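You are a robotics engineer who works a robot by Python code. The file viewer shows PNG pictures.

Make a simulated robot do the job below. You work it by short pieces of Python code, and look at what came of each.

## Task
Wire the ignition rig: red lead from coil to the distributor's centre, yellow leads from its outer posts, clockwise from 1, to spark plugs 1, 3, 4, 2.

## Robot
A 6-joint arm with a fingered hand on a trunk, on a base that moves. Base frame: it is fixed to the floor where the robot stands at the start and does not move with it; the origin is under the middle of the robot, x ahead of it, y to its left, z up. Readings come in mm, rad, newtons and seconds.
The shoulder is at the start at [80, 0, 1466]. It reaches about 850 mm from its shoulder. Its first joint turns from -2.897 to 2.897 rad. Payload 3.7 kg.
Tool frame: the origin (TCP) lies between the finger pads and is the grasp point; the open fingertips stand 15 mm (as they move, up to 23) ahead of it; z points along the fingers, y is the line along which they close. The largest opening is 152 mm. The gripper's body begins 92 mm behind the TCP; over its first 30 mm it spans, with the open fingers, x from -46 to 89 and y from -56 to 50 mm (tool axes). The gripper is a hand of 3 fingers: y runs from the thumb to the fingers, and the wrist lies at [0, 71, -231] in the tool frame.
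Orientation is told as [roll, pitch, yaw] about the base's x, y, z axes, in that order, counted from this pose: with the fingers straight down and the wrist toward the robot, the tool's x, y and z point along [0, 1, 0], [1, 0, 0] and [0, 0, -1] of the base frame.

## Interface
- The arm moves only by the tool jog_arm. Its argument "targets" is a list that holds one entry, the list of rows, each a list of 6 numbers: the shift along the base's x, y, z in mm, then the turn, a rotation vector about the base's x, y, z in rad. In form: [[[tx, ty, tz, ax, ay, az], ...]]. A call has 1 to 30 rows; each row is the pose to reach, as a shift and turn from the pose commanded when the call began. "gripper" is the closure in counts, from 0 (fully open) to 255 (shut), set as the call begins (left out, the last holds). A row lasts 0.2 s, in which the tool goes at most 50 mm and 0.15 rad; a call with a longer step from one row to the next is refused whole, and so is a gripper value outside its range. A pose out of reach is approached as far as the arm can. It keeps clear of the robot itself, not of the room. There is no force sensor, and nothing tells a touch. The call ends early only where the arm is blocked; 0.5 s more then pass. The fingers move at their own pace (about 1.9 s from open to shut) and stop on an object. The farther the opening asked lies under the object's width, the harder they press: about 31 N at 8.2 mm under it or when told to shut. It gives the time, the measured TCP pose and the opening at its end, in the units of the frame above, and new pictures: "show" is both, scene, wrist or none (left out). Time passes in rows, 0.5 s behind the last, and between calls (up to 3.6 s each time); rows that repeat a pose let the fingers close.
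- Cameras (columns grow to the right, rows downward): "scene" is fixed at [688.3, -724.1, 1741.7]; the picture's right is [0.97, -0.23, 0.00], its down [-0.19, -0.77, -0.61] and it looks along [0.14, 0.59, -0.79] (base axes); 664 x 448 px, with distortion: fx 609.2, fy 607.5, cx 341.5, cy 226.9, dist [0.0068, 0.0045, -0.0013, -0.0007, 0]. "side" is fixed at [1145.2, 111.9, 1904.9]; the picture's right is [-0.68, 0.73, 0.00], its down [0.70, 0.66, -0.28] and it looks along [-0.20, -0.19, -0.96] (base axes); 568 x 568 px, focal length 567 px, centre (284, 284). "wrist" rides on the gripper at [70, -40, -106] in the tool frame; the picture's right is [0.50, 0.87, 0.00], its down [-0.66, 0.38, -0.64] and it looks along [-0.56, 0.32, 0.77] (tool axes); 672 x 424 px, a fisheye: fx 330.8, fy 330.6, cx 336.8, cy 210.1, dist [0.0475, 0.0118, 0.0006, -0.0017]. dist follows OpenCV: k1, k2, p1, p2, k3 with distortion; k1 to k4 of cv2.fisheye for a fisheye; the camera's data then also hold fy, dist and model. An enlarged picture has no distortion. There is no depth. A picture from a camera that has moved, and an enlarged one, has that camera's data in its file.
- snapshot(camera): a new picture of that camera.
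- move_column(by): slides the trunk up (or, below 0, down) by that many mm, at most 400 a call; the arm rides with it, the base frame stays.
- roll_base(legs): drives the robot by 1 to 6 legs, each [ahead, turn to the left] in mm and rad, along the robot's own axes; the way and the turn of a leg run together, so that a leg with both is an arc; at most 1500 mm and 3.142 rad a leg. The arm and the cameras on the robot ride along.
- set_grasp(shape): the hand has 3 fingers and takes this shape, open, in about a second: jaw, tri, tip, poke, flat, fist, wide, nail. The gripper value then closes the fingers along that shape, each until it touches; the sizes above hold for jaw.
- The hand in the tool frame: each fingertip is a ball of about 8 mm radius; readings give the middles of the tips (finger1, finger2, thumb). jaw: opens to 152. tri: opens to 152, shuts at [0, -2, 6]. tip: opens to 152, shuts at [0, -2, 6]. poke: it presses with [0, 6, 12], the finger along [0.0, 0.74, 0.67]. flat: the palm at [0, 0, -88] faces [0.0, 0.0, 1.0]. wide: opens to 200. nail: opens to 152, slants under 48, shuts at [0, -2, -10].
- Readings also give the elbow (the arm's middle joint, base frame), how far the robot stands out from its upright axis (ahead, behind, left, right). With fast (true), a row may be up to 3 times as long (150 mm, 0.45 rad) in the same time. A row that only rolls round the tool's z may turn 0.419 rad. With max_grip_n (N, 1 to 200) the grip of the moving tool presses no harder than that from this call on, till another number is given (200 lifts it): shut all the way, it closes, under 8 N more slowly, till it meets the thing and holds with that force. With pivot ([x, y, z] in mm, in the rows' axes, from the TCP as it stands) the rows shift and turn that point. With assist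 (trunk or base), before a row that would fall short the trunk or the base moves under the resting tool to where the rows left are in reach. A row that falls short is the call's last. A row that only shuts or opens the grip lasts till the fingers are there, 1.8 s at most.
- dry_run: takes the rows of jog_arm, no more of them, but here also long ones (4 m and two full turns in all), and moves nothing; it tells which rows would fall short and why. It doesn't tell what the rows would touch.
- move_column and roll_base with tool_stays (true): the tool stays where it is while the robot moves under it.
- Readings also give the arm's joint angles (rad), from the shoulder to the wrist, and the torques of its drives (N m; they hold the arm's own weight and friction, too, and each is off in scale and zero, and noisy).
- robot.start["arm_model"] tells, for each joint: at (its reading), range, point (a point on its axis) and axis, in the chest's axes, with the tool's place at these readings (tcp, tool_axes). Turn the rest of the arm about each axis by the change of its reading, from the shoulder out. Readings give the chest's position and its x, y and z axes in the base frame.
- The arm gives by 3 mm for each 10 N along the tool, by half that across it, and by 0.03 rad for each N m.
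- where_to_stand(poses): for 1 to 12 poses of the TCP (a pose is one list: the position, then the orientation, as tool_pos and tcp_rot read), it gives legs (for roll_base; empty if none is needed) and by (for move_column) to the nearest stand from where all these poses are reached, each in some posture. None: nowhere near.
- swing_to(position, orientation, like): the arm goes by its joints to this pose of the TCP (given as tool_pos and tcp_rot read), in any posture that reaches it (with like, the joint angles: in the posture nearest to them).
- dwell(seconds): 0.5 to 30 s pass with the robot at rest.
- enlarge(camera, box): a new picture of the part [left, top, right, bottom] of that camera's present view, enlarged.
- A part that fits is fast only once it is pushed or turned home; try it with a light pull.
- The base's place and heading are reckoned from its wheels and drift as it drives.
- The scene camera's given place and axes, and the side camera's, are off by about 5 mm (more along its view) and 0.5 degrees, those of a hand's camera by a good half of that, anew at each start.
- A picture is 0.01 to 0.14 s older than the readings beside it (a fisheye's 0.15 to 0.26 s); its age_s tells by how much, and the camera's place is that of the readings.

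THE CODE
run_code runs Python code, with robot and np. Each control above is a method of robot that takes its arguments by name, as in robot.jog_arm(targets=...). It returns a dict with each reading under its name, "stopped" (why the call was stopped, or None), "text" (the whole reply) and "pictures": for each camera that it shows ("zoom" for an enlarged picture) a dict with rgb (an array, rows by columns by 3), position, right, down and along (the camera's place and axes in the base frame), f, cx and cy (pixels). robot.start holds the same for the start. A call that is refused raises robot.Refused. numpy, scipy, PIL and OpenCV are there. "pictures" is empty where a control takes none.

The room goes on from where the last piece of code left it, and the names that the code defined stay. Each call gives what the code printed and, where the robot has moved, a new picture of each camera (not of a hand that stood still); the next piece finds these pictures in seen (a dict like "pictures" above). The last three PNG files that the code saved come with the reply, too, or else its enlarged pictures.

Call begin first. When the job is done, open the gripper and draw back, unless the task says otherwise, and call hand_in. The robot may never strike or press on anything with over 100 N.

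Request:
begin()

```text
The code runs in /workdir/runs/start0.
t: 0.0
tool_pos: [368.2, 320.2, 920.4]
tcp_rot: [0.002, 0.0, 0.002]
finger_gap: 151.8
shape: jaw
fingertips: [[72.9, 41.8, 6.3], [-73.1, 42.3, 5.7], [0.0, -84.0, 6.5]]
joint angles: [-0.73, 0.604, 0.0, 0.899, 0.494, -2.011, 0.826]
joint torques: [0.05, 10.83, -0.62, 4.17, 0.18, -0.23, 0.06]
elbow: [246.6, 149.0, 1205.0]
trunk travel left (down, up): [-827.0, 13.0]
robot x, y, heading: [-0.8, 1.2, -0.001]
stands out: [501.0, 268.0, 417.0, 304.0]
chest position: [-0.7, -0.5, 1466.9]
chest axes: [[1.0, 0.0, 0.0], [0.0, 1.0, -0.0001], [0.0, 0.0001, 1.0]]
at 0 s; pictures: scene, wrist, side
```

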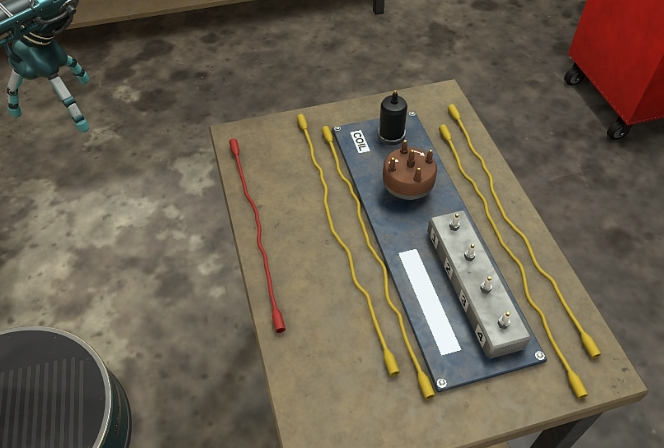

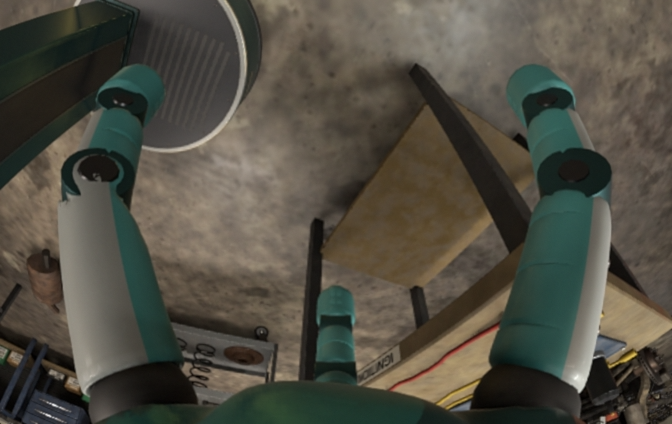

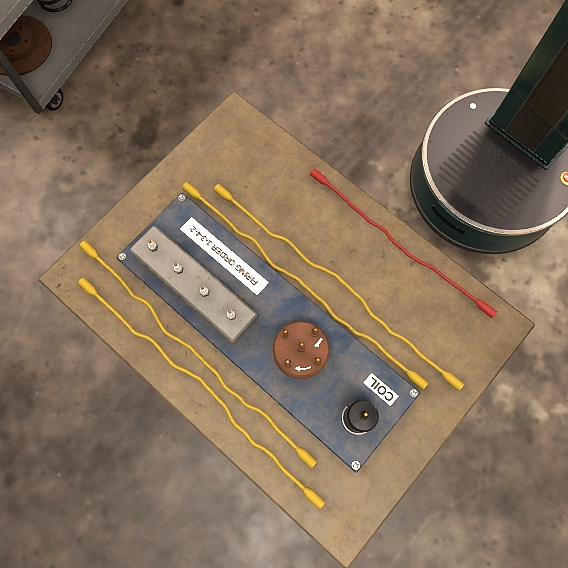

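```python
print(robot.start.keys())
print(robot.start["arm_model"])
for k,v in robot.start["pictures"].items():
    print(k,{a:b for a,b in v.items() if a!='rgb'})
from PIL import Image
def sv(p,name):
    Image.fromarray(p['rgb'] if isinstance(p,dict) else p).save(name)
r=robot.enlarge(camera="side",box=[255,300,395,440]); z1=r['pictures']['zoom']; sv(z1,'a.png'); print(r['text']); print({a:b for a,b in z1.items() if a!='rgb'})
r=robot.enlarge(camera="scene",box=[350,80,470,210]); z2=r['pictures']['zoom']; sv(z2,'b.png')
r=robot.enlarge(camera="scene",box=[400,200,560,370]); z3=r['pictures']['zoom']; sv(z3,'c.png')
```

```text
dict_keys(['stopped', 'text', 't', 'tool_pos', 'tcp_rot', 'finger_gap', 'shape', 'fingertips', 'joint angles', 'joint torques', 'elbow', 'trunk travel left (down, up)', 'robot x, y, heading', 'stands out', 'chest position', 'chest axes', 'pictures', 'arm_model'])
{'at': [-0.7299, 0.60406, 0.0, 0.89797, 0.4934, -2.0101, 0.82572], 'range': [[-2.86234, 2.86234], [-1.15192, 2.16421], [0.0, 0.0], [0.03491, 2.56563], [-2.86234, 2.86234], [-2.00713, 0.95993], [-3.00197, 3.00197]], 'point': [[80.0, -0.2, 98.3], [80.0, -0.2, 0.1], [123.3, 38.6, -84.2], [245.9, 148.4, -260.9], [306.4, 202.5, -301.6], [438.7, 320.9, -313.9], [393.7, 320.9, -367.5]], 'axis': [[0.0, 0.0001, -1.0], [0.6668, -0.7452, -0.0001], [0.0, 0.0, 0.0], [0.6668, -0.7452, -0.0001], [0.7434, 0.6653, -0.0686], [0.5631, -0.678, -0.4725], [-0.6428, 0.0001, -0.7661]], 'slides': [False, False, False, False, False, False, False], 'tcp': [368.0, 320.9, -544.4], 'tool_axes': [[0.0, 1.0, 0.0001], [1.0, 0.0, 0.0], [0.0, 0.0001, -1.0]]}
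scene {'position': array([ 688.3, -724.1, 1741.7]), 'right': array([ 0.9721, -0.2347,  0.    ]), 'down': array([-0.1861, -0.7707, -0.6094]), 'along': array([ 0.143 ,  0.5923, -0.7929]), 'f': 609.2, 'cx': 341.5, 'cy': 226.9, 'fy': 607.5, 'dist': array([ 0.0068,  0.0045, -0.0013, -0.0007,  0.    ]), 'model': 'radial', 'age_s': 0.117}
wrist {'position': array([ 327.1,  391.3, 1028.1]), 'right': array([ 8.666e-01,  4.989e-01, -4.000e-04]), 'down': array([ 0.3821, -0.6632,  0.6436]), 'along': array([ 0.3208, -0.5578, -0.7654]), 'f': 330.8, 'cx': 336.8, 'cy': 210.1, 'fy': 330.6, 'dist': array([ 0.0475,  0.0118,  0.0006, -0.0017]), 'model': 'fisheye', 'age_s': 0.214}
side {'position': array([1145.2,  111.9, 1904.9]), 'right': array([-0.6845,  0.729 ,  0.    ]), 'down': array([ 0.6998,  0.6571, -0.2801]), 'along': array([-0.2042, -0.1917, -0.96  ]), 'f': 567.2, 'cx': 284.0, 'cy': 284.0, 'age_s': 0.113}
4.06 times; it has an f, cx and cy of its own
{'position': array([1145.2,  111.9, 1904.9]), 'right': array([-0.6845,  0.729 ,  0.    ]), 'down': array([ 0.6998,  0.6571, -0.2801]), 'along': array([-0.2042, -0.1917, -0.96  ]), 'f': 2301.2, 'cx': 117.7, 'cy': -64.9, 'age_s': 0.113}
at 0 s; pictures: a.png, b.png, c.png
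```

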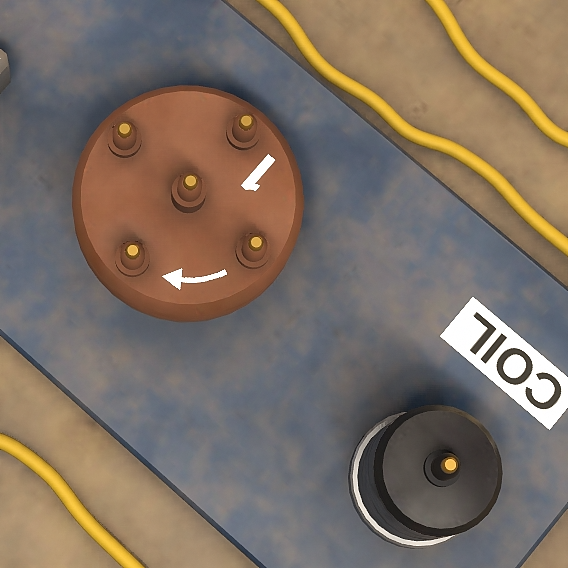

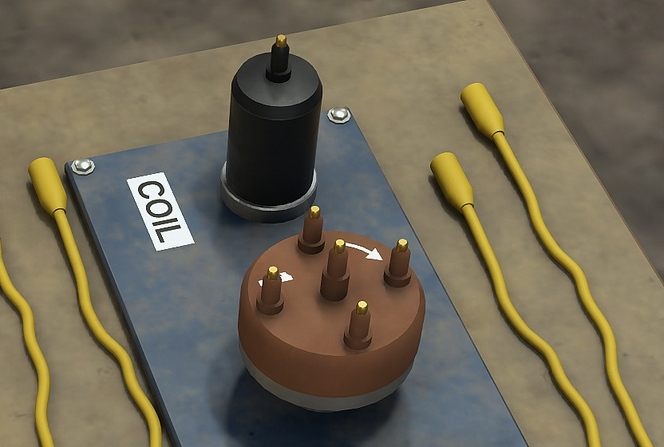

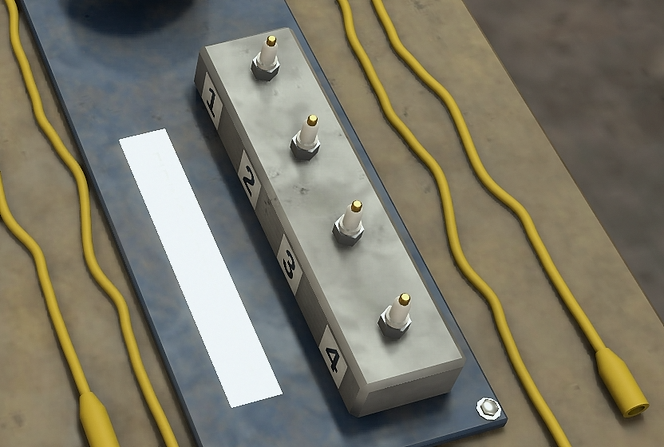

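```python
import cv2
from scipy.spatial.transform import Rotation as Rot
np.set_printoptions(precision=2,suppress=True,linewidth=150)
def ray(p,u,v):
    f=p['f']; fy=p.get('fy',f)
    K=np.array([[f,0,p['cx']],[0,fy,p['cy']],[0,0,1.]])
    pt=np.array([[[u,v]]],float)
    m=p.get('model')
    if m=='fisheye':
        x,y=cv2.fisheye.undistortPoints(pt,K,np.array(p['dist'],float))[0,0]
    elif m=='radial':
        x,y=cv2.undistortPoints(pt,K,np.array(p['dist'],float))[0,0]
    else:
        x,y=(u-p['cx'])/f,(v-p['cy'])/fy
    d=x*np.array(p['right'])+y*np.array(p['down'])+np.array(p['along'])
    return np.array(p['position'],float),d/np.linalg.norm(d)
def proj(p,X):
    X=np.atleast_2d(np.array(X,float))-p['position']
    c=np.stack([X@p['right'],X@p['down'],X@p['along']],1)
    f=p['f']; fy=p.get('fy',f)
    K=np.array([[f,0,p['cx']],[0,fy,p['cy']],[0,0,1.]])
    m=p.get('model')
    if m=='fisheye':
        o=cv2.fisheye.projectPoints(c[None],np.zeros(3),np.zeros(3),K,np.array(p['dist'],float))[0][0]
    elif m=='radial':
        o=cv2.projectPoints(c,np.zeros(3),np.zeros(3),K,np.array(p['dist'],float))[0][:,0]
    else:
        o=np.stack([c[:,0]/c[:,2]*f+p['cx'],c[:,1]/c[:,2]*fy+p['cy']],1)
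    return o if len(o)>1 else o[0]
def tri(*rays):
    A=np.zeros((3,3));b=np.zeros(3)
    for o,d in rays:
        M=np.eye(3)-np.outer(d,d);A+=M;b+=M@o
    X=np.linalg.solve(A,b)
    return X,[float(np.round(np.linalg.norm(np.cross(X-o,d)),1)) for o,d in rays]
def onz(p,u,v,z):
    o,d=ray(p,u,v); return o+d*(z-o[2])/d[2]
S0=robot.start['pictures']
for n,a,b in [('coil',(450,464),(281,39)),('c',(190,181),(340,244)),('p1',(246,121),(273,270)),('p2',(256,243),(315,210)),('p3',(133,250),(402,243)),('p4',(124,129),(362,305))]:
    print(n,tri(ray(z1,*a),ray(z2,*b)))
for n,a,b in [('t1',(534,324),(209,126)),('t2',(346,567),(454,79)),('t3',(39,280),(647,391))]:
    print(n,tri(ray(S0['side'],*a),ray(S0['scene'],*b)))
r=robot.enlarge(camera="side",box=[120,205,270,355]); z4=r['pictures']['zoom']; sv(z4,'a.png')
r=robot.enlarge(camera="scene",box=[360,330,470,410]); z5=r['pictures']['zoom']; sv(z5,'b.png')
r=robot.enlarge(camera="side",box=[400,295,505,400]); z6=r['pictures']['zoom']; sv(z6,'c.png')
```

```text
coil (array([1013.17,  171.84,  949.95]), [0.6, 0.6])
c (array([999.28,  15.32, 940.65]), [1.2, 1.2])
p1 (array([962.21,  14.2 , 930.98]), [1.3, 1.3])
p2 (array([997.96,  52.82, 930.39]), [1.1, 1.1])
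p3 (array([1035.94,   16.85,  931.12]), [1.1, 1.1])
p4 (array([1000.63,  -21.63,  931.21]), [1.2, 1.2])
t1 (array([638.25, 307.27, 816.43]), [0.3, 0.3])
t2 (array([1213.24,  324.83,  822.71]), [1.1, 1.1])
t3 (array([1244.26, -467.37,  821.18]), [1.4, 1.4])
at 0 s; pictures: a.png, b.png, c.png
```

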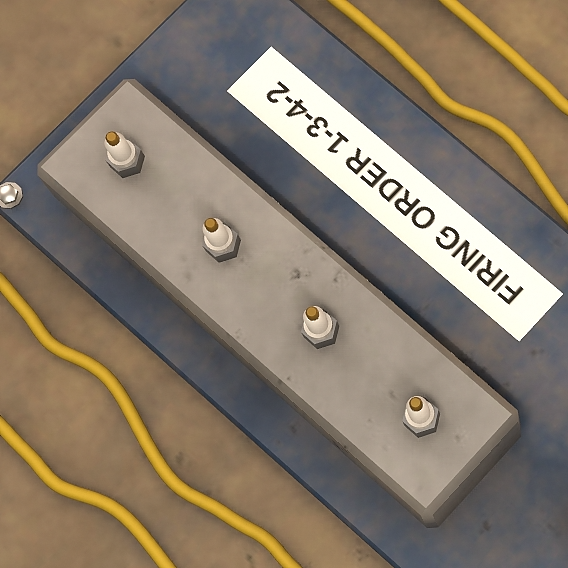

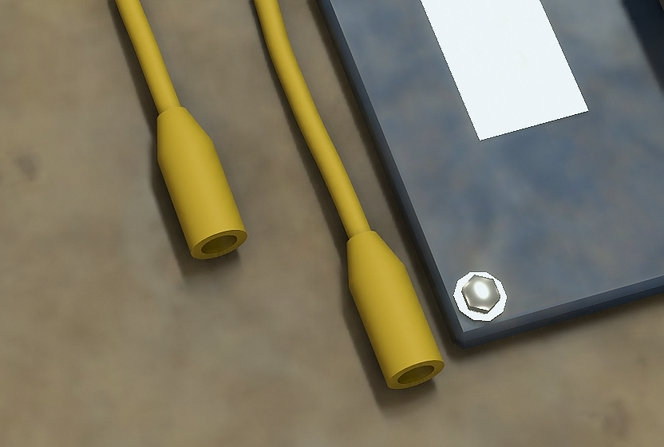

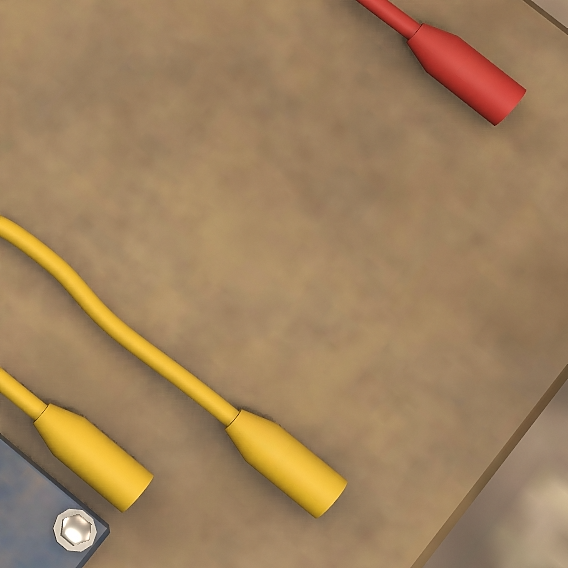

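```python
for n,a,b in [('s1',(416,403),(271,40)),('s2',(313,313),(313,120)),('s3',(210,224),(356,206)),('s4',(111,138),(404,298))]:
    print(n,tri(ray(z4,*a),ray(z3,*b)))
for n,a,b in [('b1',(519,412),(290,27)),('b2',(432,521),(290,28)),('bolt',(9,193),(488,408))]:
    print(n,tri(ray(z4,*a),ray(z3,*b)))
ZT=820
for n,uv in [('red mouth',(511,109)),('red neck',(415,30)),('y1 mouth',(331,501)),('y1 neck',(233,418)),('y2 mouth',(139,494)),('y2 neck',(41,412)),('w',(347,484)),('w',(316,518))]:
    print(n,onz(z6,*uv,ZT+9))
for n,uv in [('y1 mouth',(219,244)),('y1 neck',(170,109)),('y2 mouth',(416,374)),('y2 neck',(360,234)),('w',(191,251)),('w',(247,237)),('h',(201,249)),('h',(238,239))]:
    print(n,onz(z5,*uv,ZT+9))
for n,uv in [('red A',(496,315)),('red B',(311,171)),('y1A',(462,387)),('y1B',(215,186)),('y2A',(426,386)),('y2B',(184,185)),('y3A',(315,465)),('y3B',(82,243)),('y4A',(323,506)),('y4B',(80,280)),('tc',(235,93))]:
    print(n,onz(S0['side'],*uv,ZT+9))
r=robot.enlarge(camera="side",box=[165,160,335,330]); z7=r['pictures']['zoom']; sv(z7,'a.png')
r=robot.enlarge(camera="scene",box=[375,125,450,200]); z8=r['pictures']['zoom']; sv(z8,'b.png')
r=robot.enlarge(camera="scene",box=[450,270,540,360]); z9=r['pictures']['zoom']; sv(z9,'c.png')
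```

```text
s1 (array([1039.15, -123.67,  908.87]), [1.6, 1.6])
s2 (array([1042.03, -191.73,  908.61]), [2.3, 2.3])
s3 (array([1044.34, -260.17,  909.21]), [1.8, 1.8])
s4 (array([1047.03, -327.8 ,  910.2 ]), [1.9, 1.9])
b1 (array([1032.37,  -99.99,  907.75]), [29.7, 29.7])
b2 (array([1072.35,  -86.52,  867.8 ]), [2.6, 2.6])
bolt (array([1097.84, -376.78,  837.4 ]), [2.4, 2.4])
red mouth [682.18 238.63 829.  ]
red neck [682.51 195.43 829.  ]
y1 mouth [836.43 277.97 829.  ]
y1 neck [837.24 235.2  829.  ]
y2 mouth [880.14 227.91 829.  ]
y2 neck [881.55 184.96 829.  ]
w [828.02 278.4  829.  ]
w [844.57 277.8  829.  ]
y1 mouth [ 865.92 -349.95  829.  ]
y1 neck [ 864.01 -306.08  829.  ]
y2 mouth [ 908.35 -399.92  829.  ]
y2 neck [ 906.11 -356.51  829.  ]
w [ 857.53 -350.11  829.  ]
w [ 874.34 -349.78  829.  ]
h [ 860.48 -350.2   829.  ]
h [ 871.65 -349.76  829.  ]
red A [679.9  240.62 829.  ]
red B [ 697.56 -230.68  829.  ]
y1A [834.49 278.36 829.  ]
y1B [ 859.77 -353.01  829.  ]
y2A [879.28 227.94 829.  ]
y2B [ 902.34 -401.68  829.  ]
y3A [1126.44  171.19  829.  ]
y3B [1132.59 -459.19  829.  ]
y4A [1167.97  228.19  829.  ]
y4B [1186.81 -403.04  829.  ]
tc [ 672.03 -479.63  829.  ]
at 0 s; pictures: a.png, b.png, c.png
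```

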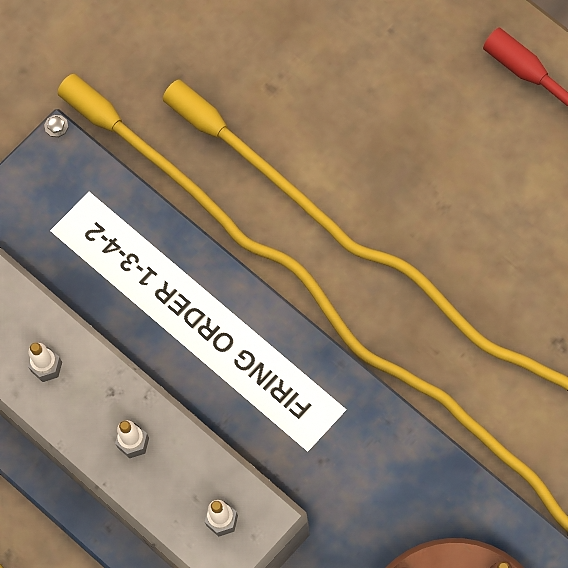

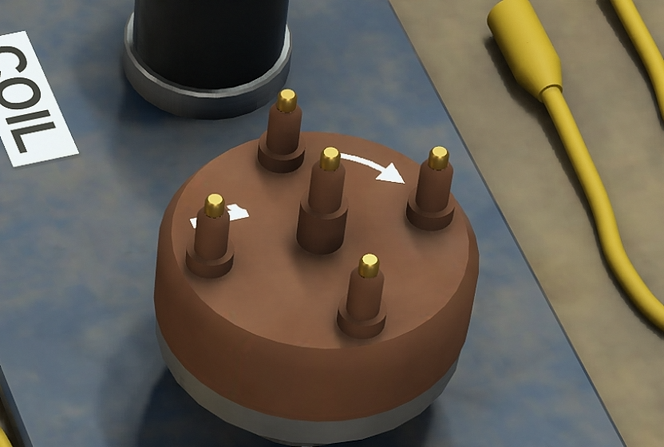

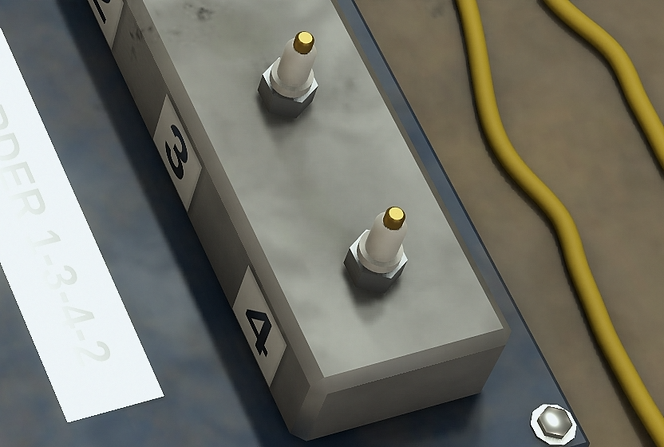

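```python
import datetime; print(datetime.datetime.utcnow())
Z=[[[0,0,0,0,0,0]]]
for sh in ['jaw','tri','tip','nail']:
    r=robot.set_grasp(shape=sh)
    print(sh,r['finger_gap'],r['fingertips'])
    for g in [100,160,190,210,225,240,255]:
        r=robot.jog_arm(targets=Z,gripper=g)
        print('  ',g,r['finger_gap'],r['fingertips'],r['t'])
        if g==225:
            p=robot.snapshot(camera='wrist')['pictures']['wrist']; 
            q=robot.enlarge(camera='scene',box=[0,20,150,150])['pictures']['zoom']
            globals()['im_'+sh]=(p['rgb'],q['rgb'])
def grid(ims,n=2):
    h=max(i.shape[0] for i in ims);w=max(i.shape[1] for i in ims)
    m=(len(ims)+n-1)//n
    G=np.zeros((h*m,w*n,3),np.uint8)
    for k,i in enumerate(ims): G[(k//n)*h:(k//n)*h+i.shape[0],(k%n)*w:(k%n)*w+i.shape[1]]=i
    return G
sv(grid([im_jaw[0],im_tri[0],im_tip[0],im_nail[0]]),'a.png')
sv(grid([im_jaw[1],im_tri[1],im_tip[1],im_nail[1]]),'b.png')
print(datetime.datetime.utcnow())
```

```text
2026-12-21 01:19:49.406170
jaw 151.8 [[72.9, 41.8, 6.3], [-73.1, 42.3, 5.7], [0.0, -84.0, 6.5]]
   100 93.4 [[47.1, 26.7, 6.0], [-47.1, 27.3, 6.0], [-0.1, -55.5, 6.9]] 2.8
   160 54.2 [[29.7, 18.1, 6.2], [-29.6, 18.0, 5.7], [0.5, -36.4, 5.9]] 4.1
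   190 38.5 [[23.2, 13.8, 6.0], [-22.9, 13.5, 6.1], [-0.1, -26.6, 5.5]] 5.3
   210 26.6 [[17.3, 10.3, 4.1], [-17.0, 9.2, 4.4], [0.1, -19.8, 6.4]] 6.5
   225 16.8 [[13.7, 8.1, 5.0], [-13.1, 8.3, 4.9], [-0.3, -16.3, 6.1]] 7.5
   240 8.4 [[8.9, 4.9, 5.1], [-9.5, 5.3, 4.6], [0.2, -10.8, 5.1]] 8.8
   255 0.0 [[5.7, 3.9, 4.5], [-6.8, 2.7, 5.1], [0.0, -6.2, 5.7]] 9.7
tri 140.3 [[65.8, 38.1, 8.9], [-66.9, 38.2, 8.7], [-0.1, -78.7, 7.6]]
   100 91.4 [[46.2, 26.5, 5.8], [-45.8, 27.1, 6.1], [-0.1, -54.6, 6.5]] 12.4
   160 56.5 [[29.7, 16.6, 5.2], [-30.4, 16.9, 4.6], [0.5, -36.1, 6.6]] 13.7
   190 35.9 [[20.0, 11.4, 5.3], [-19.2, 12.5, 5.2], [0.1, -24.9, 4.5]] 14.9
   210 26.0 [[15.5, 8.8, 4.8], [-15.8, 9.0, 5.6], [-0.3, -19.4, 5.3]] 15.8
   225 17.5 [[12.3, 6.6, 4.9], [-11.4, 7.5, 5.2], [0.1, -15.8, 5.2]] 16.7
   240 9.7 [[7.4, 3.9, 4.5], [-7.0, 3.6, 4.6], [0.8, -8.5, 4.2]] 17.6
   255 0.0 [[6.2, 3.2, 4.8], [-5.9, 3.0, 5.0], [-0.3, -5.8, 6.6]] 18.5
tip 143.4 [[70.1, 40.4, 7.8], [-70.4, 40.7, 7.9], [-0.5, -79.2, 8.8]]
   100 91.1 [[46.7, 26.5, 7.0], [-45.0, 27.9, 5.6], [0.0, -54.1, 5.9]] 21.4
   160 57.0 [[29.6, 17.1, 6.2], [-30.3, 17.4, 5.9], [-0.2, -36.2, 6.1]] 22.7
   190 39.5 [[23.4, 12.8, 6.2], [-23.1, 12.9, 6.0], [0.4, -27.3, 6.1]] 24.2
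   210 24.9 [[15.5, 8.7, 5.3], [-16.3, 8.8, 5.3], [-0.7, -20.4, 5.9]] 25.5
   225 17.3 [[11.4, 7.6, 4.0], [-11.1, 7.1, 3.8], [0.0, -15.4, 5.1]] 26.6
   240 9.0 [[8.8, 4.7, 5.3], [-9.3, 4.4, 4.9], [-0.3, -11.2, 5.2]] 27.9
   255 0.0 [[5.7, 3.5, 8.0], [-6.0, 3.6, 7.9], [0.0, -7.3, 6.1]] 28.8
nail 140.6 [[64.9, 38.1, 9.2], [-65.2, 37.2, 10.6], [-0.1, -81.4, 7.3]]
   100 92.3 [[46.6, 27.0, 8.0], [-47.5, 27.0, 7.1], [-0.3, -55.6, 6.2]] 31.5
   160 53.2 [[31.1, 17.8, -5.2], [-30.9, 18.7, -5.3], [-0.8, -35.9, -4.5]] 33.2
   190 37.9 [[22.6, 14.4, -10.5], [-22.7, 14.5, -10.0], [-0.3, -28.4, -10.0]] 34.7
   210 24.2 [[15.6, 8.9, -10.9], [-16.2, 9.0, -10.5], [-0.8, -21.2, -11.0]] 36.0
   225 17.0 [[14.0, 8.2, -9.9], [-13.8, 7.4, -9.8], [-0.1, -17.3, -10.1]] 36.8
   240 8.5 [[7.6, 4.9, -11.8], [-8.9, 5.4, -12.4], [-0.2, -11.1, -12.1]] 37.7
   255 0.3 [[5.7, 3.2, -10.0], [-5.7, 2.7, -10.3], [0.2, -6.0, -10.1]] 38.6
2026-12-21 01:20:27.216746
at 39 s; pictures: scene, wrist, side, a.png, b.png
```

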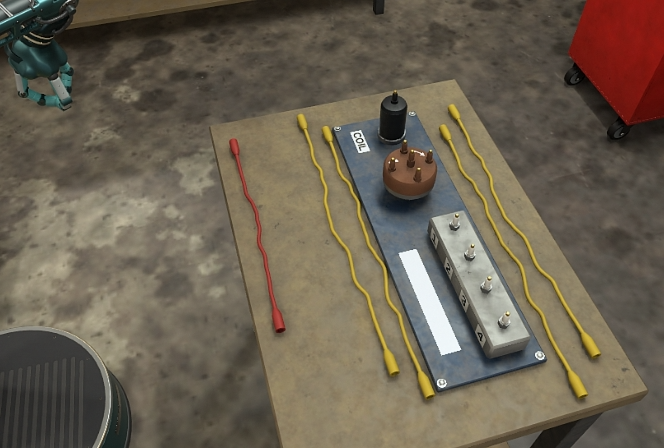

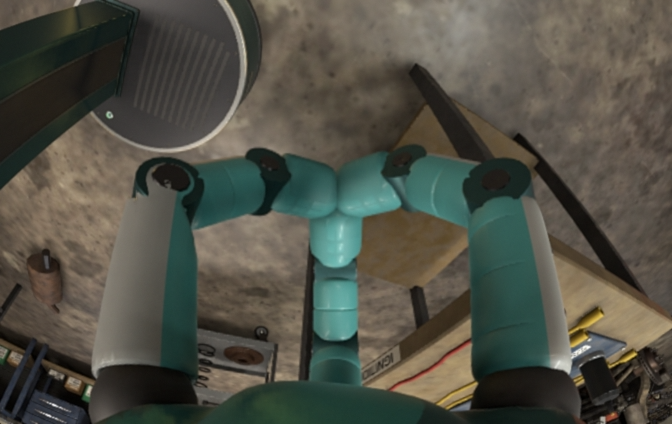

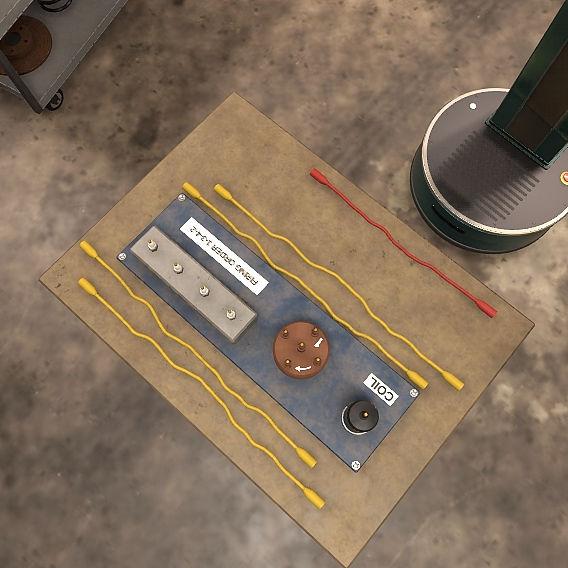

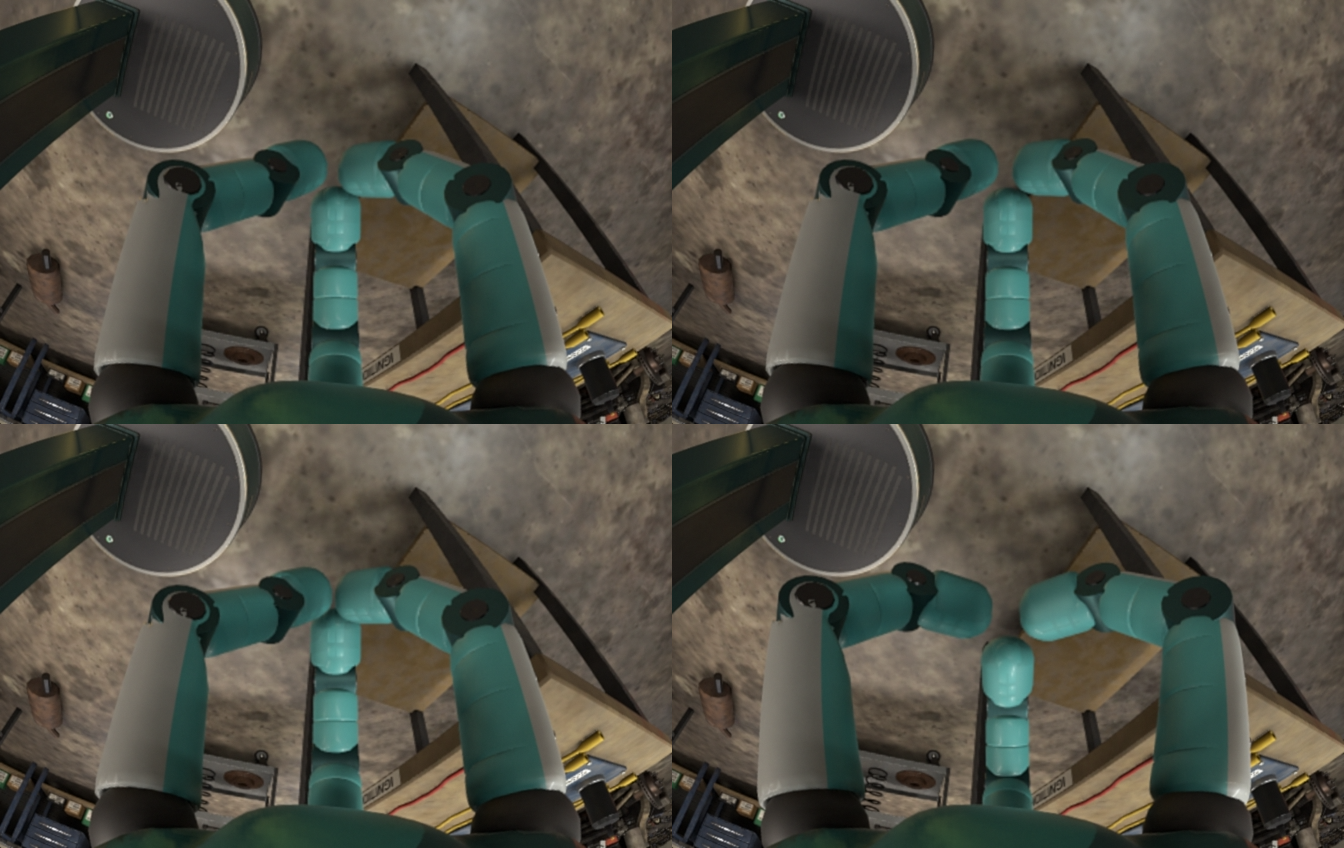

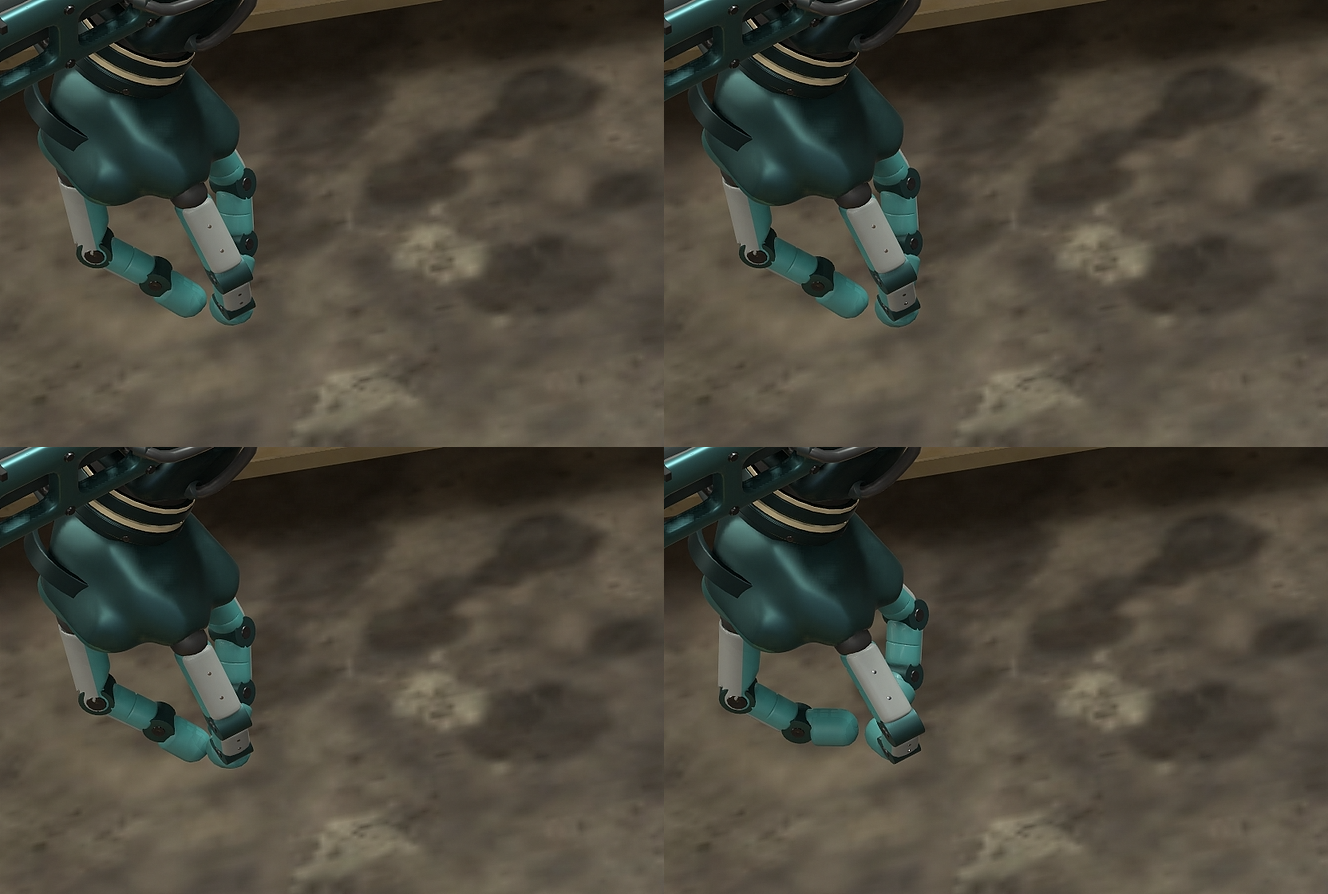

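```python
AM=robot.start['arm_model']
q0=np.array(AM['at']); QR=np.array(AM['range']); PT=np.array(AM['point']); AX=np.array(AM['axis'])
for i in range(7):
    if np.linalg.norm(AX[i])>0: AX[i]/=np.linalg.norm(AX[i])
TCP0=np.array(AM['tcp']); TA0=np.array(AM['tool_axes']).T
R0=np.array([[0,1,0],[1,0,0],[0,0,-1.]]).T
JI=[0,1,3,4,5,6]
def rv(v): return cv2.Rodrigues(np.array(v,float))[0]
def lg(R): return Rot.from_matrix(R).as_rotvec()
def fk(q,full=False):
    R=np.eye(3);t=np.zeros(3);pts=[];axs=[]
    for i in JI:
        pts.append(R@PT[i]+t);axs.append(R@AX[i])
        Ri=rv(AX[i]*(q[i]-q0[i])); ti=PT[i]-Ri@PT[i]
        t=R@ti+t;R=R@Ri
    p=R@TCP0+t;Rt=R@TA0
    return (p,Rt,np.array(pts),np.array(axs)) if full else (p,Rt)
def ik(p,R,q,n=60):
    q=np.array(q,float)
    for it in range(n):
        pp,RR,pts,axs=fk(q,True)
        e=np.r_[p-pp,200*lg(R@RR.T)]
        if np.linalg.norm(e)<0.1: break
        J=np.r_[np.cross(axs,pp-pts).T,200*axs.T]
        dq=J.T@np.linalg.solve(J@J.T+25*np.eye(6),e)
        m=np.abs(dq).max()
        if m>0.4: dq*=0.4/m
        q[JI]+=dq; q=np.clip(q,QR[:,0],QR[:,1])
    return q,np.linalg.norm(e)
def rpy2R(r): return Rot.from_euler('xyz',r).as_matrix()@R0
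def R2rpy(R): return Rot.from_matrix(R@R0.T).as_euler('xyz')
r=robot.set_grasp(shape='jaw'); print(r['text'])
print(fk(r['joint angles'])[0]+r['chest position'])
r1=robot.enlarge(camera="wrist",box=[280,30,600,400]); zz=r1['pictures']['zoom']; sv(zz,'a.png')
W=robot.snapshot(camera='wrist')['pictures']['wrist']
for n,uv in [('leg near foot',(415,66)),('leg far foot',(317,220)),('leg3',(521,135))]:
    print(n,onz(W,*uv,0))
for z in [100,150,200,250,300]:
    print(z,[onz(W,*uv,z) for uv in [(428,105),(325,257),(420,288)]], [onz(S0['side'],*uv,z) for uv in [(422,180),(470,228),(480,90)]])
r1=robot.enlarge(camera="side",box=[398,60,568,270]); sv(r1['pictures']['zoom'],'b.png')
```

```text
t: 39.5
tool_pos: [368.2, 320.2, 920.4]
tcp_rot: [0.002, 0.0, 0.002]
finger_gap: 146.8
shape: jaw
fingertips: [[70.6, 40.2, 8.0], [-69.8, 40.5, 8.0], [0.2, -81.0, 7.1]]
joint angles: [-0.73, 0.604, 0.0, 0.899, 0.494, -2.011, 0.826]
joint torques: [-0.05, 11.11, -0.62, 4.47, 0.23, -0.26, 0.08]
elbow: [247.1, 148.0, 1205.0]
trunk travel left (down, up): [-827.0, 13.0]
robot x, y, heading: [-0.8, 1.2, -0.001]
stands out: [501.0, 268.0, 417.0, 304.0]
chest position: [-0.7, -0.5, 1466.9]
chest axes: [[1.0, 0.0, 0.0], [0.0, 1.0, -0.0001], [0.0, 0.0001, 1.0]]
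[367.23 320.53 922.76]
leg near foot [675.84 275.55   0.  ]
leg far foot [ 713.38 -446.09    0.  ]
leg3 [1170.81  302.62    0.  ]
100 [array([747.62, 210.64, 100.  ]), array([ 801.45, -532.59,  100.  ]), array([1302.62, -508.2 ,  100.  ])] [array([ 153.9, -155.9,  100. ]), array([181.61,  77.99, 100.  ]), array([-275.18, -231.74,  100.  ])]
150 [array([724.97, 220.38, 150.  ]), array([ 775.9 , -482.82,  150.  ]), array([1250.06, -459.74,  150.  ])] [array([ 181.36, -148.48,  150.  ]), array([208.3 ,  78.93, 150.  ]), array([-235.83, -222.22,  150.  ])]
200 [array([702.31, 230.11, 200.  ]), array([ 750.34, -433.05,  200.  ]), array([1197.51, -411.28,  200.  ])] [array([ 208.82, -141.06,  200.  ]), array([234.99,  79.87, 200.  ]), array([-196.49, -212.7 ,  200.  ])]
250 [array([679.66, 239.84, 250.  ]), array([ 724.79, -383.27,  250.  ]), array([1144.96, -362.83,  250.  ])] [array([ 236.28, -133.64,  250.  ]), array([261.69,  80.81, 250.  ]), array([-157.14, -203.18,  250.  ])]
300 [array([657.  , 249.57, 300.  ]), array([ 699.23, -333.5 ,  300.  ]), array([1092.4 , -314.37,  300.  ])] [array([ 263.74, -126.22,  300.  ]), array([288.38,  81.75, 300.  ]), array([-117.79, -193.66,  300.  ])]
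at 40 s; pictures: scene, wrist, side, a.png, b.png
```

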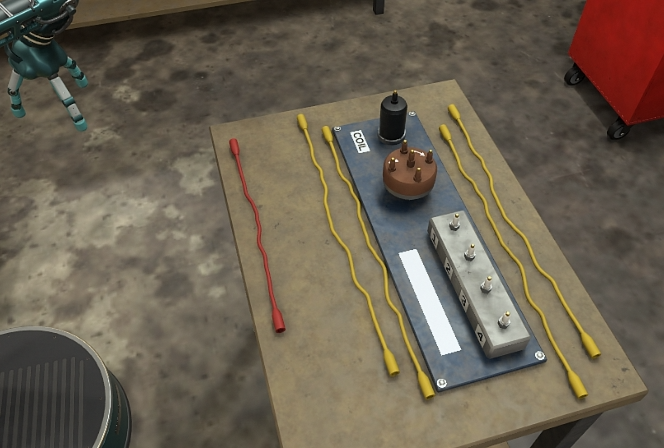

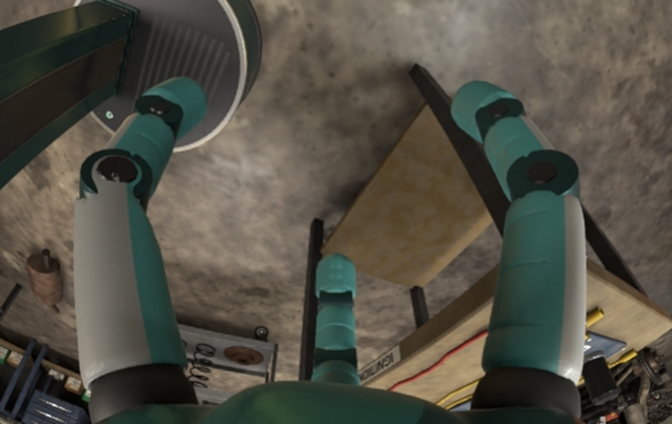

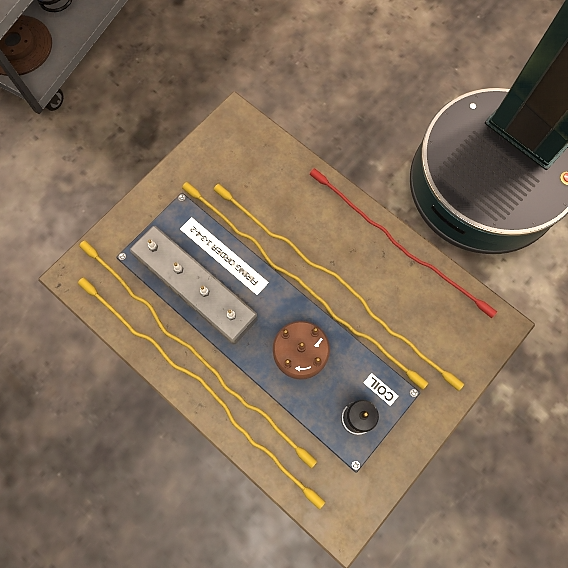

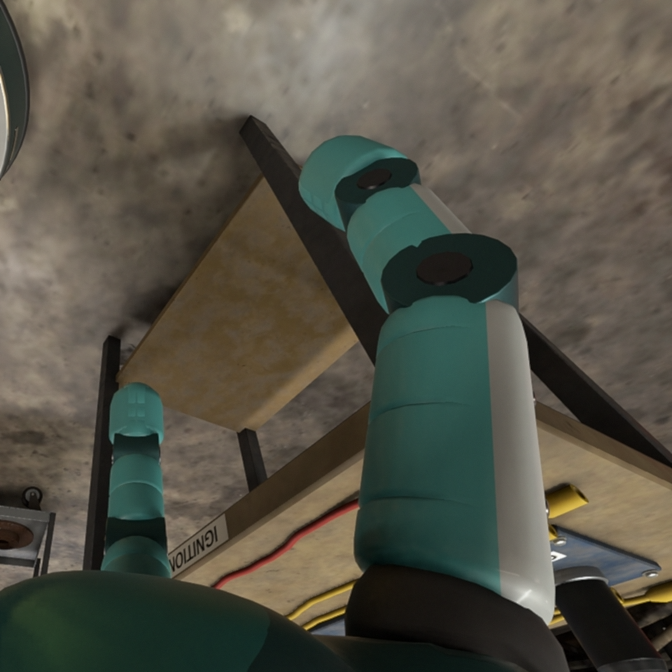

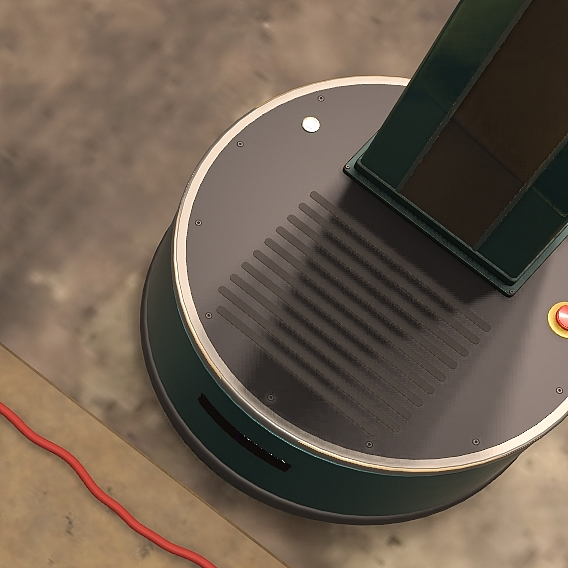

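```python
def unit(v): v=np.array(v,float); return v/np.linalg.norm(v)
UP=np.array([0,0,1.])
def Rg(a,u,phi,top=0):
    a=unit(a);u=unit(np.array(u,float)-a*np.dot(a,u));ph=np.radians(phi)
    z=np.cos(ph)*a-np.sin(ph)*u; y=-(np.cos(ph)*u+np.sin(ph)*a)
    R=np.stack([np.cross(y,z),y,z],1)
    return R@rv([0,0,np.radians({0:0,1:-120,2:120}[top])])
def hd(deg): return np.array([np.cos(np.radians(deg)),np.sin(np.radians(deg)),0])
rng=np.random.default_rng(0)
def allik(p,R,chest,yaw=0,n=12):
    Rc=rv([0,0,yaw]); pl=Rc.T@(np.array(p,float)-chest); Rl=Rc.T@R
    w=pl+Rl@np.array([0,71,-231.])
    if np.linalg.norm(w-[80,0,0])>615: return []
    out=[]
    for k in range(n):
        q=rng.uniform(QR[:,0],QR[:,1]); q[0]=-np.arctan2(w[1],w[0]-80); q[1]=0.4;q[3]=0.8
        q,e=ik(pl,Rl,q,40)
        if e<0.5 and not any(np.abs(q-o).max()<0.05 for o in out): out.append(q)
    return out
POST={'coil':[1013,172,950],'c':[999.3,15.3,940.6],'p1':[962.2,14.2,931],'p2':[998,52.8,931],'p3':[1036,16.9,931],'p4':[1000.6,-21.6,931],'s1':[1039.2,-123.7,909],'s2':[1042,-191.7,909],'s3':[1044.3,-260.2,909],'s4':[1047,-327.8,909]}
POST={k:np.array(v,float) for k,v in POST.items()}
tests={'redA':([682,215,830],Rg([0,1,0],UP,45)),'redB':([697,-205,830],Rg([0,-1,0],UP,45)),'y1A':([836,255,830],Rg([0,1,0],UP,45)),'y1B':([863,-330,830],Rg([0,-1,0],UP,45)),'y2A':([880,205,830],Rg([0,1,0],UP,45)),'y2B':([905,-378,830],Rg([0,-1,0],UP,45))}
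for k,ds in [('coil',[180,135,90]),('c',[135,225]),('p1',[180]),('p2',[90,135]),('s1',[180,225,270]),('s3',[180,270])]:
    for d in ds: tests[k+str(d)]=(POST[k],Rg(-UP,hd(d),35))
import time
t=time.time()
for ch in [np.array([380,0,1300.])]:
    for k,(p,R) in tests.items(): print(k,allik(p,R,ch))
print(time.time()-t)
```

```text
redA [array([-0.01, -0.22,  0.  ,  1.87,  1.48, -1.57,  1.64])]
redB [array([-0.03, -0.18,  0.  ,  1.83, -1.49, -1.61, -1.64])]
y1A [array([-0.11,  0.24,  0.  ,  1.33,  1.48, -1.46,  1.58])]
y1B [array([ 0.28,  0.39,  0.  ,  1.11, -1.5 , -1.28, -1.52])]
y2A [array([ 0.02,  0.39,  0.  ,  1.11,  1.48, -1.58,  1.49])]
y2B [array([ 0.35,  0.64,  0.  ,  0.66, -1.58, -1.21, -1.31])]
coil180 []
coil135 [array([-0.42,  0.91,  0.  ,  1.02,  0.09, -1.96,  1.24])]
coil90 []
c135 []
c225 []
p1180 []
p290 [array([-0.23,  0.92,  0.  ,  0.94,  0.09, -1.84,  1.83])]
p2135 []
s1180 []
s1225 [array([ 0.32,  0.92,  0.  ,  0.86, -0.08, -1.81, -1.13])]
s1270 []
s3180 [array([ 0.47,  1.02,  0.  ,  0.64, -0.04, -1.74, -0.48])]
s3270 []
3.8318874835968018
at 40 s; pictures: none, as the robot has not moved
```

```python
def margin(q): return float(np.min(np.minimum(q-QR[:,0],QR[:,1]-q)[JI]))
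def best(p,R,chest,yaw=0,n=4):
    s=allik(p,R,chest,yaw,n)
    return max([margin(q) for q in s]) if s else -1
zs=[1250,1300,1350,1400,1440,1475]
for xy in [(380,0)]:
  for k,(p,R) in tests.items():
    print(xy,k.ljust(8),np.array([best(p,R,np.array([*xy,z])) for z in zs]))
print('top=1/2 variants')
for k,ds in [('coil',[180]),('c',[135,225]),('p1',[180]),('p2',[90]),('s1',[180]),('s3',[180])]:
    for d in ds:
        for top,phi in [(0,10),(0,45),(1,35),(2,35)]:
            print(k,d,top,phi,np.array([best(POST[k],Rg(-UP,hd(d),phi,top),np.array([380,0,z])) for z in zs]))
```

```text
(380, 0) redA     [ 0.42  0.44  0.46 -1.    0.49  0.5 ]
(380, 0) redB     [0.38 0.4  0.41 0.43 0.45 0.47]
(380, 0) y1A      [ 0.53  0.55  0.56  0.58 -1.   -1.  ]
(380, 0) y1B      [ 0.7   0.72  0.73 -1.   -1.   -1.  ]
(380, 0) y2A      [ 0.41 -1.   -1.   -1.   -1.   -1.  ]
(380, 0) y2B      [ 0.79  0.62 -1.   -1.   -1.   -1.  ]
(380, 0) coil180  [-1.   -1.   -1.    0.15  0.3   0.46]
(380, 0) coil135  [-1.    0.04  0.2   0.39  0.2  -1.  ]
(380, 0) coil90   [-1 -1 -1 -1 -1 -1]
(380, 0) c135     [-1.   -1.   -1.    0.15  0.3   0.45]
(380, 0) c225     [-1.   -1.   -1.    0.14  0.29  0.43]
(380, 0) p1180    [-1.   -1.   -1.   -1.    0.14  0.27]
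(380, 0) p290     [ 0.03  0.17  0.34  0.45 -1.   -1.  ]
(380, 0) p2135    [-1.   -1.    0.04  0.21  0.37  0.53]
(380, 0) s1180    [-1.   -1.    0.16  0.35  0.49 -1.  ]
(380, 0) s1225    [ 0.04  0.19  0.39 -1.   -1.   -1.  ]
(380, 0) s1270    [-1 -1 -1 -1 -1 -1]
(380, 0) s3180    [ 0.1   0.27 -1.   -1.   -1.   -1.  ]
(380, 0) s3270    [-1 -1 -1 -1 -1 -1]
top=1/2 variants
coil 180 0 10 [-1 -1 -1 -1 -1 -1]
coil 180 0 45 [-1.   -1.    0.09  0.26  0.4   0.54]
coil 180 1 35 [0.43 0.51 0.6  0.69 0.77 0.82]
coil 180 2 35 [0.74 0.81 0.89 0.99 1.11 1.15]
c 135 0 10 [-1.   -1.   -1.    0.16 -1.   -1.  ]
c 135 0 45 [-1.   -1.    0.08 -1.    0.4   0.54]
c 135 1 35 [ 0.03  0.08  0.15  0.24  0.35 -1.  ]
c 135 2 35 [-1.   -1.    0.06  0.16 -1.    0.  ]
c 225 0 10 [-1.   -1.   -1.    0.15 -1.   -1.  ]
c 225 0 45 [-1.   -1.    0.07  0.24  0.38  0.53]
c 225 1 35 [0.25 0.21 0.15 0.07 0.14 0.24]
c 225 2 35 [ 0.07  0.12  0.19  0.28  0.37 -1.  ]
p1 180 0 10 [-1.   -1.   -1.   -1.    0.03 -1.  ]
p1 180 0 45 [-1.   -1.   -1.    0.16  0.3   0.43]
p1 180 1 35 [0.52 0.62 0.74 0.89 0.98 1.06]
p1 180 2 35 [ 0.5  -1.    0.73  0.88  1.02  1.12]
p2 90 0 10 [ 0.02  0.13  0.26  0.43  0.46 -1.  ]
p2 90 0 45 [-1.    0.23  0.45 -1.   -1.   -1.  ]
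p2 90 1 35 [-1 -1 -1 -1 -1 -1]
p2 90 2 35 [ 0.39  0.53  0.64  0.44 -1.   -1.  ]
s1 180 0 10 [-1 -1 -1 -1 -1 -1]
s1 180 0 45 [-1.    0.09  0.26  0.44  0.61  0.56]
s1 180 1 35 [0.85 0.99 1.13 1.22 1.03 0.8 ]
s1 180 2 35 [0.58 0.68 0.78 0.88 0.77 0.34]
s3 180 0 10 [-1 -1 -1 -1 -1 -1]
s3 180 0 45 [ 0.13  0.28  0.47  0.34 -1.   -1.  ]
s3 180 1 35 [ 0.7   0.75  0.83  0.93  0.66 -1.  ]
s3 180 2 35 [ 0.53  0.61  0.57 -1.   -1.   -1.  ]
at 40 s; pictures: none, as the robot has not moved
```

```python
last=r
def upd(r):
    global last
    last=r
    if r.get('stopped'): print('STOPPED:',r['stopped'])
    return r
def cur(): return np.array(last['tool_pos'],float),rpy2R(last['tcp_rot'])
def chest(): return np.array(last['chest position'],float),np.array(last['chest axes'],float).T
def mkrows(wps,v=30,w=0.12,start=None):
    p0,Rs=start if start is not None else cur()
    rows=[];pa,Ra=p0,Rs
    for pb,Rb in wps:
        pb=np.array(pb,float); d=lg(Rb@Ra.T)
        n=max(1,int(np.ceil(max(np.linalg.norm(pb-pa)/v,np.linalg.norm(d)/w))))
        for k in range(1,n+1):
            rows.append((pa+(pb-pa)*k/n,rv(d*k/n)@Ra))
        pa,Ra=pb,Rb
    return rows
def rel(rows,p0,Rs): return [[float(x) for x in np.r_[p-p0,lg(R@Rs.T)]] for p,R in rows]
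def simrows(rows,ch=None,q=None):
    c,Rc=chest()
    if ch is not None: c=np.array(ch,float)
    q=np.array(last['joint angles'] if q is None else q,float);mm=9;qs=[]
    for i,(p,R) in enumerate(rows):
        qn,e=ik(Rc.T@(p-c),Rc.T@R,q,30)
        if e>1 or np.abs(qn-q).max()>0.7: return False,i,qn
        q=qn;mm=min(mm,margin(q))
    return True,mm,q
CMD=None
def go(wps,v=30,w=0.12,hold=1,check=True,usecmd=False,**kw):
    global CMD
    if isinstance(wps,tuple): wps=[wps]
    st=CMD if (usecmd and CMD is not None) else cur()
    rows=mkrows(wps,v,w,st)
    if check:
        ok,m,q=simrows(rows)
        if not ok: raise Exception(f'row {m} of {len(rows)} not reachable, q={q}')
    rows+= [rows[-1]]*hold
    p0,Rs=st
    for i in range(0,len(rows),30):
        ch=rows[i:i+30]
        r=upd(robot.jog_arm(targets=[rel(ch,p0,Rs)],**kw))
        p0,Rs=ch[-1]
        if r.get('stopped'): CMD=None; return r
    CMD=(p0,Rs)
    return r
def st():
    print('pos',last['tool_pos'],'rot',last['tcp_rot'],'gap',last['finger_gap'],'tips',last['fingertips']); print('  q',last['joint angles'],'tq',last['joint torques'],'chest',last['chest position'],'base',last['robot x, y, heading'],'elbow',last['elbow'])
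p,R=cur()
Rn=rv([0,-0.45,0])@R
rows=mkrows([(p+[60,0,20],Rn),(p+[90,-60,200],rv([0,-0.9,0])@R)])
print(simrows(rows))
print(robot.dry_run(targets=[rel(rows,p,R)])['text'])
```

```text
(False, 6, array([-0.81,  0.37,  0.  ,  1.66,  0.05, -2.01,  0.83]))
would fall short: row 7, 8, 9, 10, 11 (row 7: joint 5 at its end (1 is at the shoulder); short by 25.0 mm and 0.052 rad; no clear posture reaches the last pose from here; it does with the base -200.0 mm ahead and 0.0 to the left; it does with the tool turned by [0.122, -0.192, 0.14] rad about the base axes; with assist the robot looks for a place from which the rows are in reach)
fingertips at the last pose, as now bent (base frame): [[489.0, 331.0, 1148.0], [489.0, 191.0, 1148.0], [413.0, 261.0, 1054.0]]
at 40 s; pictures: scene, wrist, side
```

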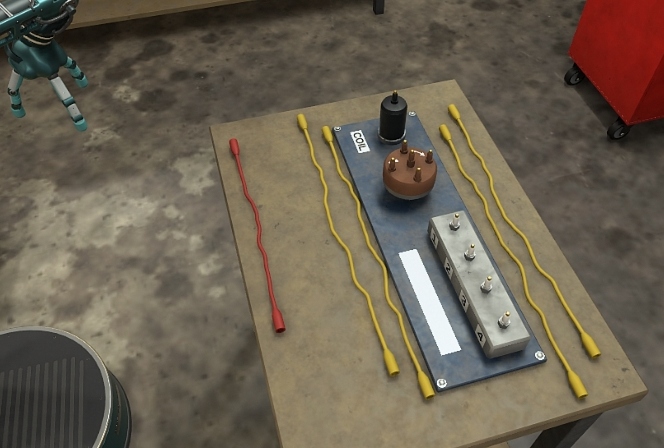

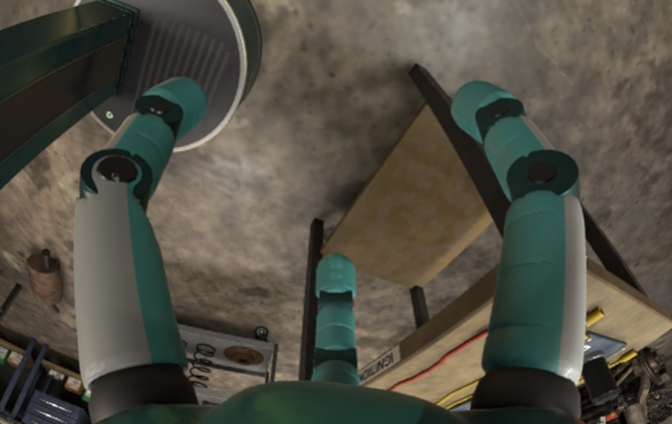

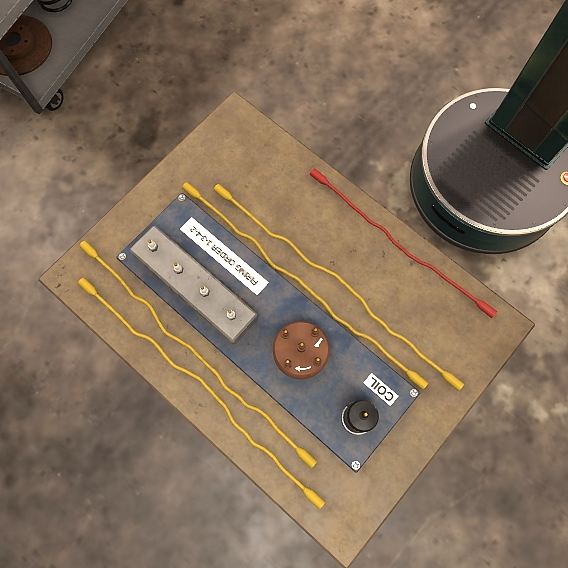

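```python
def fkw(q):
    c,Rc=chest();p,R=fk(q);return c+Rc@p,Rc@R
def qpath(q1,n=None):
    qa=np.array(last['joint angles']);q1=np.array(q1,float)
    n=n or max(2,int(np.ceil(np.abs(q1-qa).max()/0.05)))
    p0,Rs=cur();pf,Rf=fkw(qa);dp=p0-pf;dR=Rs@Rf.T
    out=[]
    for k in range(1,n+1):
        s=k/n;p,R=fkw(qa+(q1-qa)*s);out.append((p+dp*(1-s),rv(lg(dR)*(1-s))@R))
    return out
def goq(q1,zmin=None,**kw):
    w=qpath(q1)
    if zmin is not None:
        m=min(p[2] for p,R in w)
        if m<zmin: raise Exception(f'path low {m}')
    return go(w,v=45,w=0.14,**kw)
qh=[-0.2,0.3,0,1.35,0,-1.3,0]
print(fkw(qh)); print(np.array([p for p,R in qpath(qh,6)]))
goq(qh); st()
```

```text
(array([630.56, 111.09, 960.69]), array([[-0.2 ,  0.49,  0.85],
       [ 0.98,  0.1 ,  0.17],
       [-0.  ,  0.87, -0.5 ]]))
[[423.42 304.   908.99]
 [477.61 278.92 905.64]
 [527.73 245.53 910.07]
 [571.13 205.14 921.53]
 [605.8  159.61 938.87]
 [630.56 111.09 960.69]]
pos [632.2, 111.5, 961.1] rot [0.003, -1.049, 0.196] gap 152.2 tips [[72.6, 41.4, 6.7], [-72.5, 42.4, 5.9], [0.4, -85.1, 5.5]]
  q [-0.201, 0.298, 0.0, 1.356, 0.002, -1.304, 0.0] tq [-0.03, 9.3, -0.62, 4.87, -0.23, 0.96, 0.14] chest [-0.6, -0.4, 1466.9] base [-0.8, 1.2, -0.001] elbow [209.2, 27.7, 1149.2]
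at 44 s; pictures: scene, wrist, side
```

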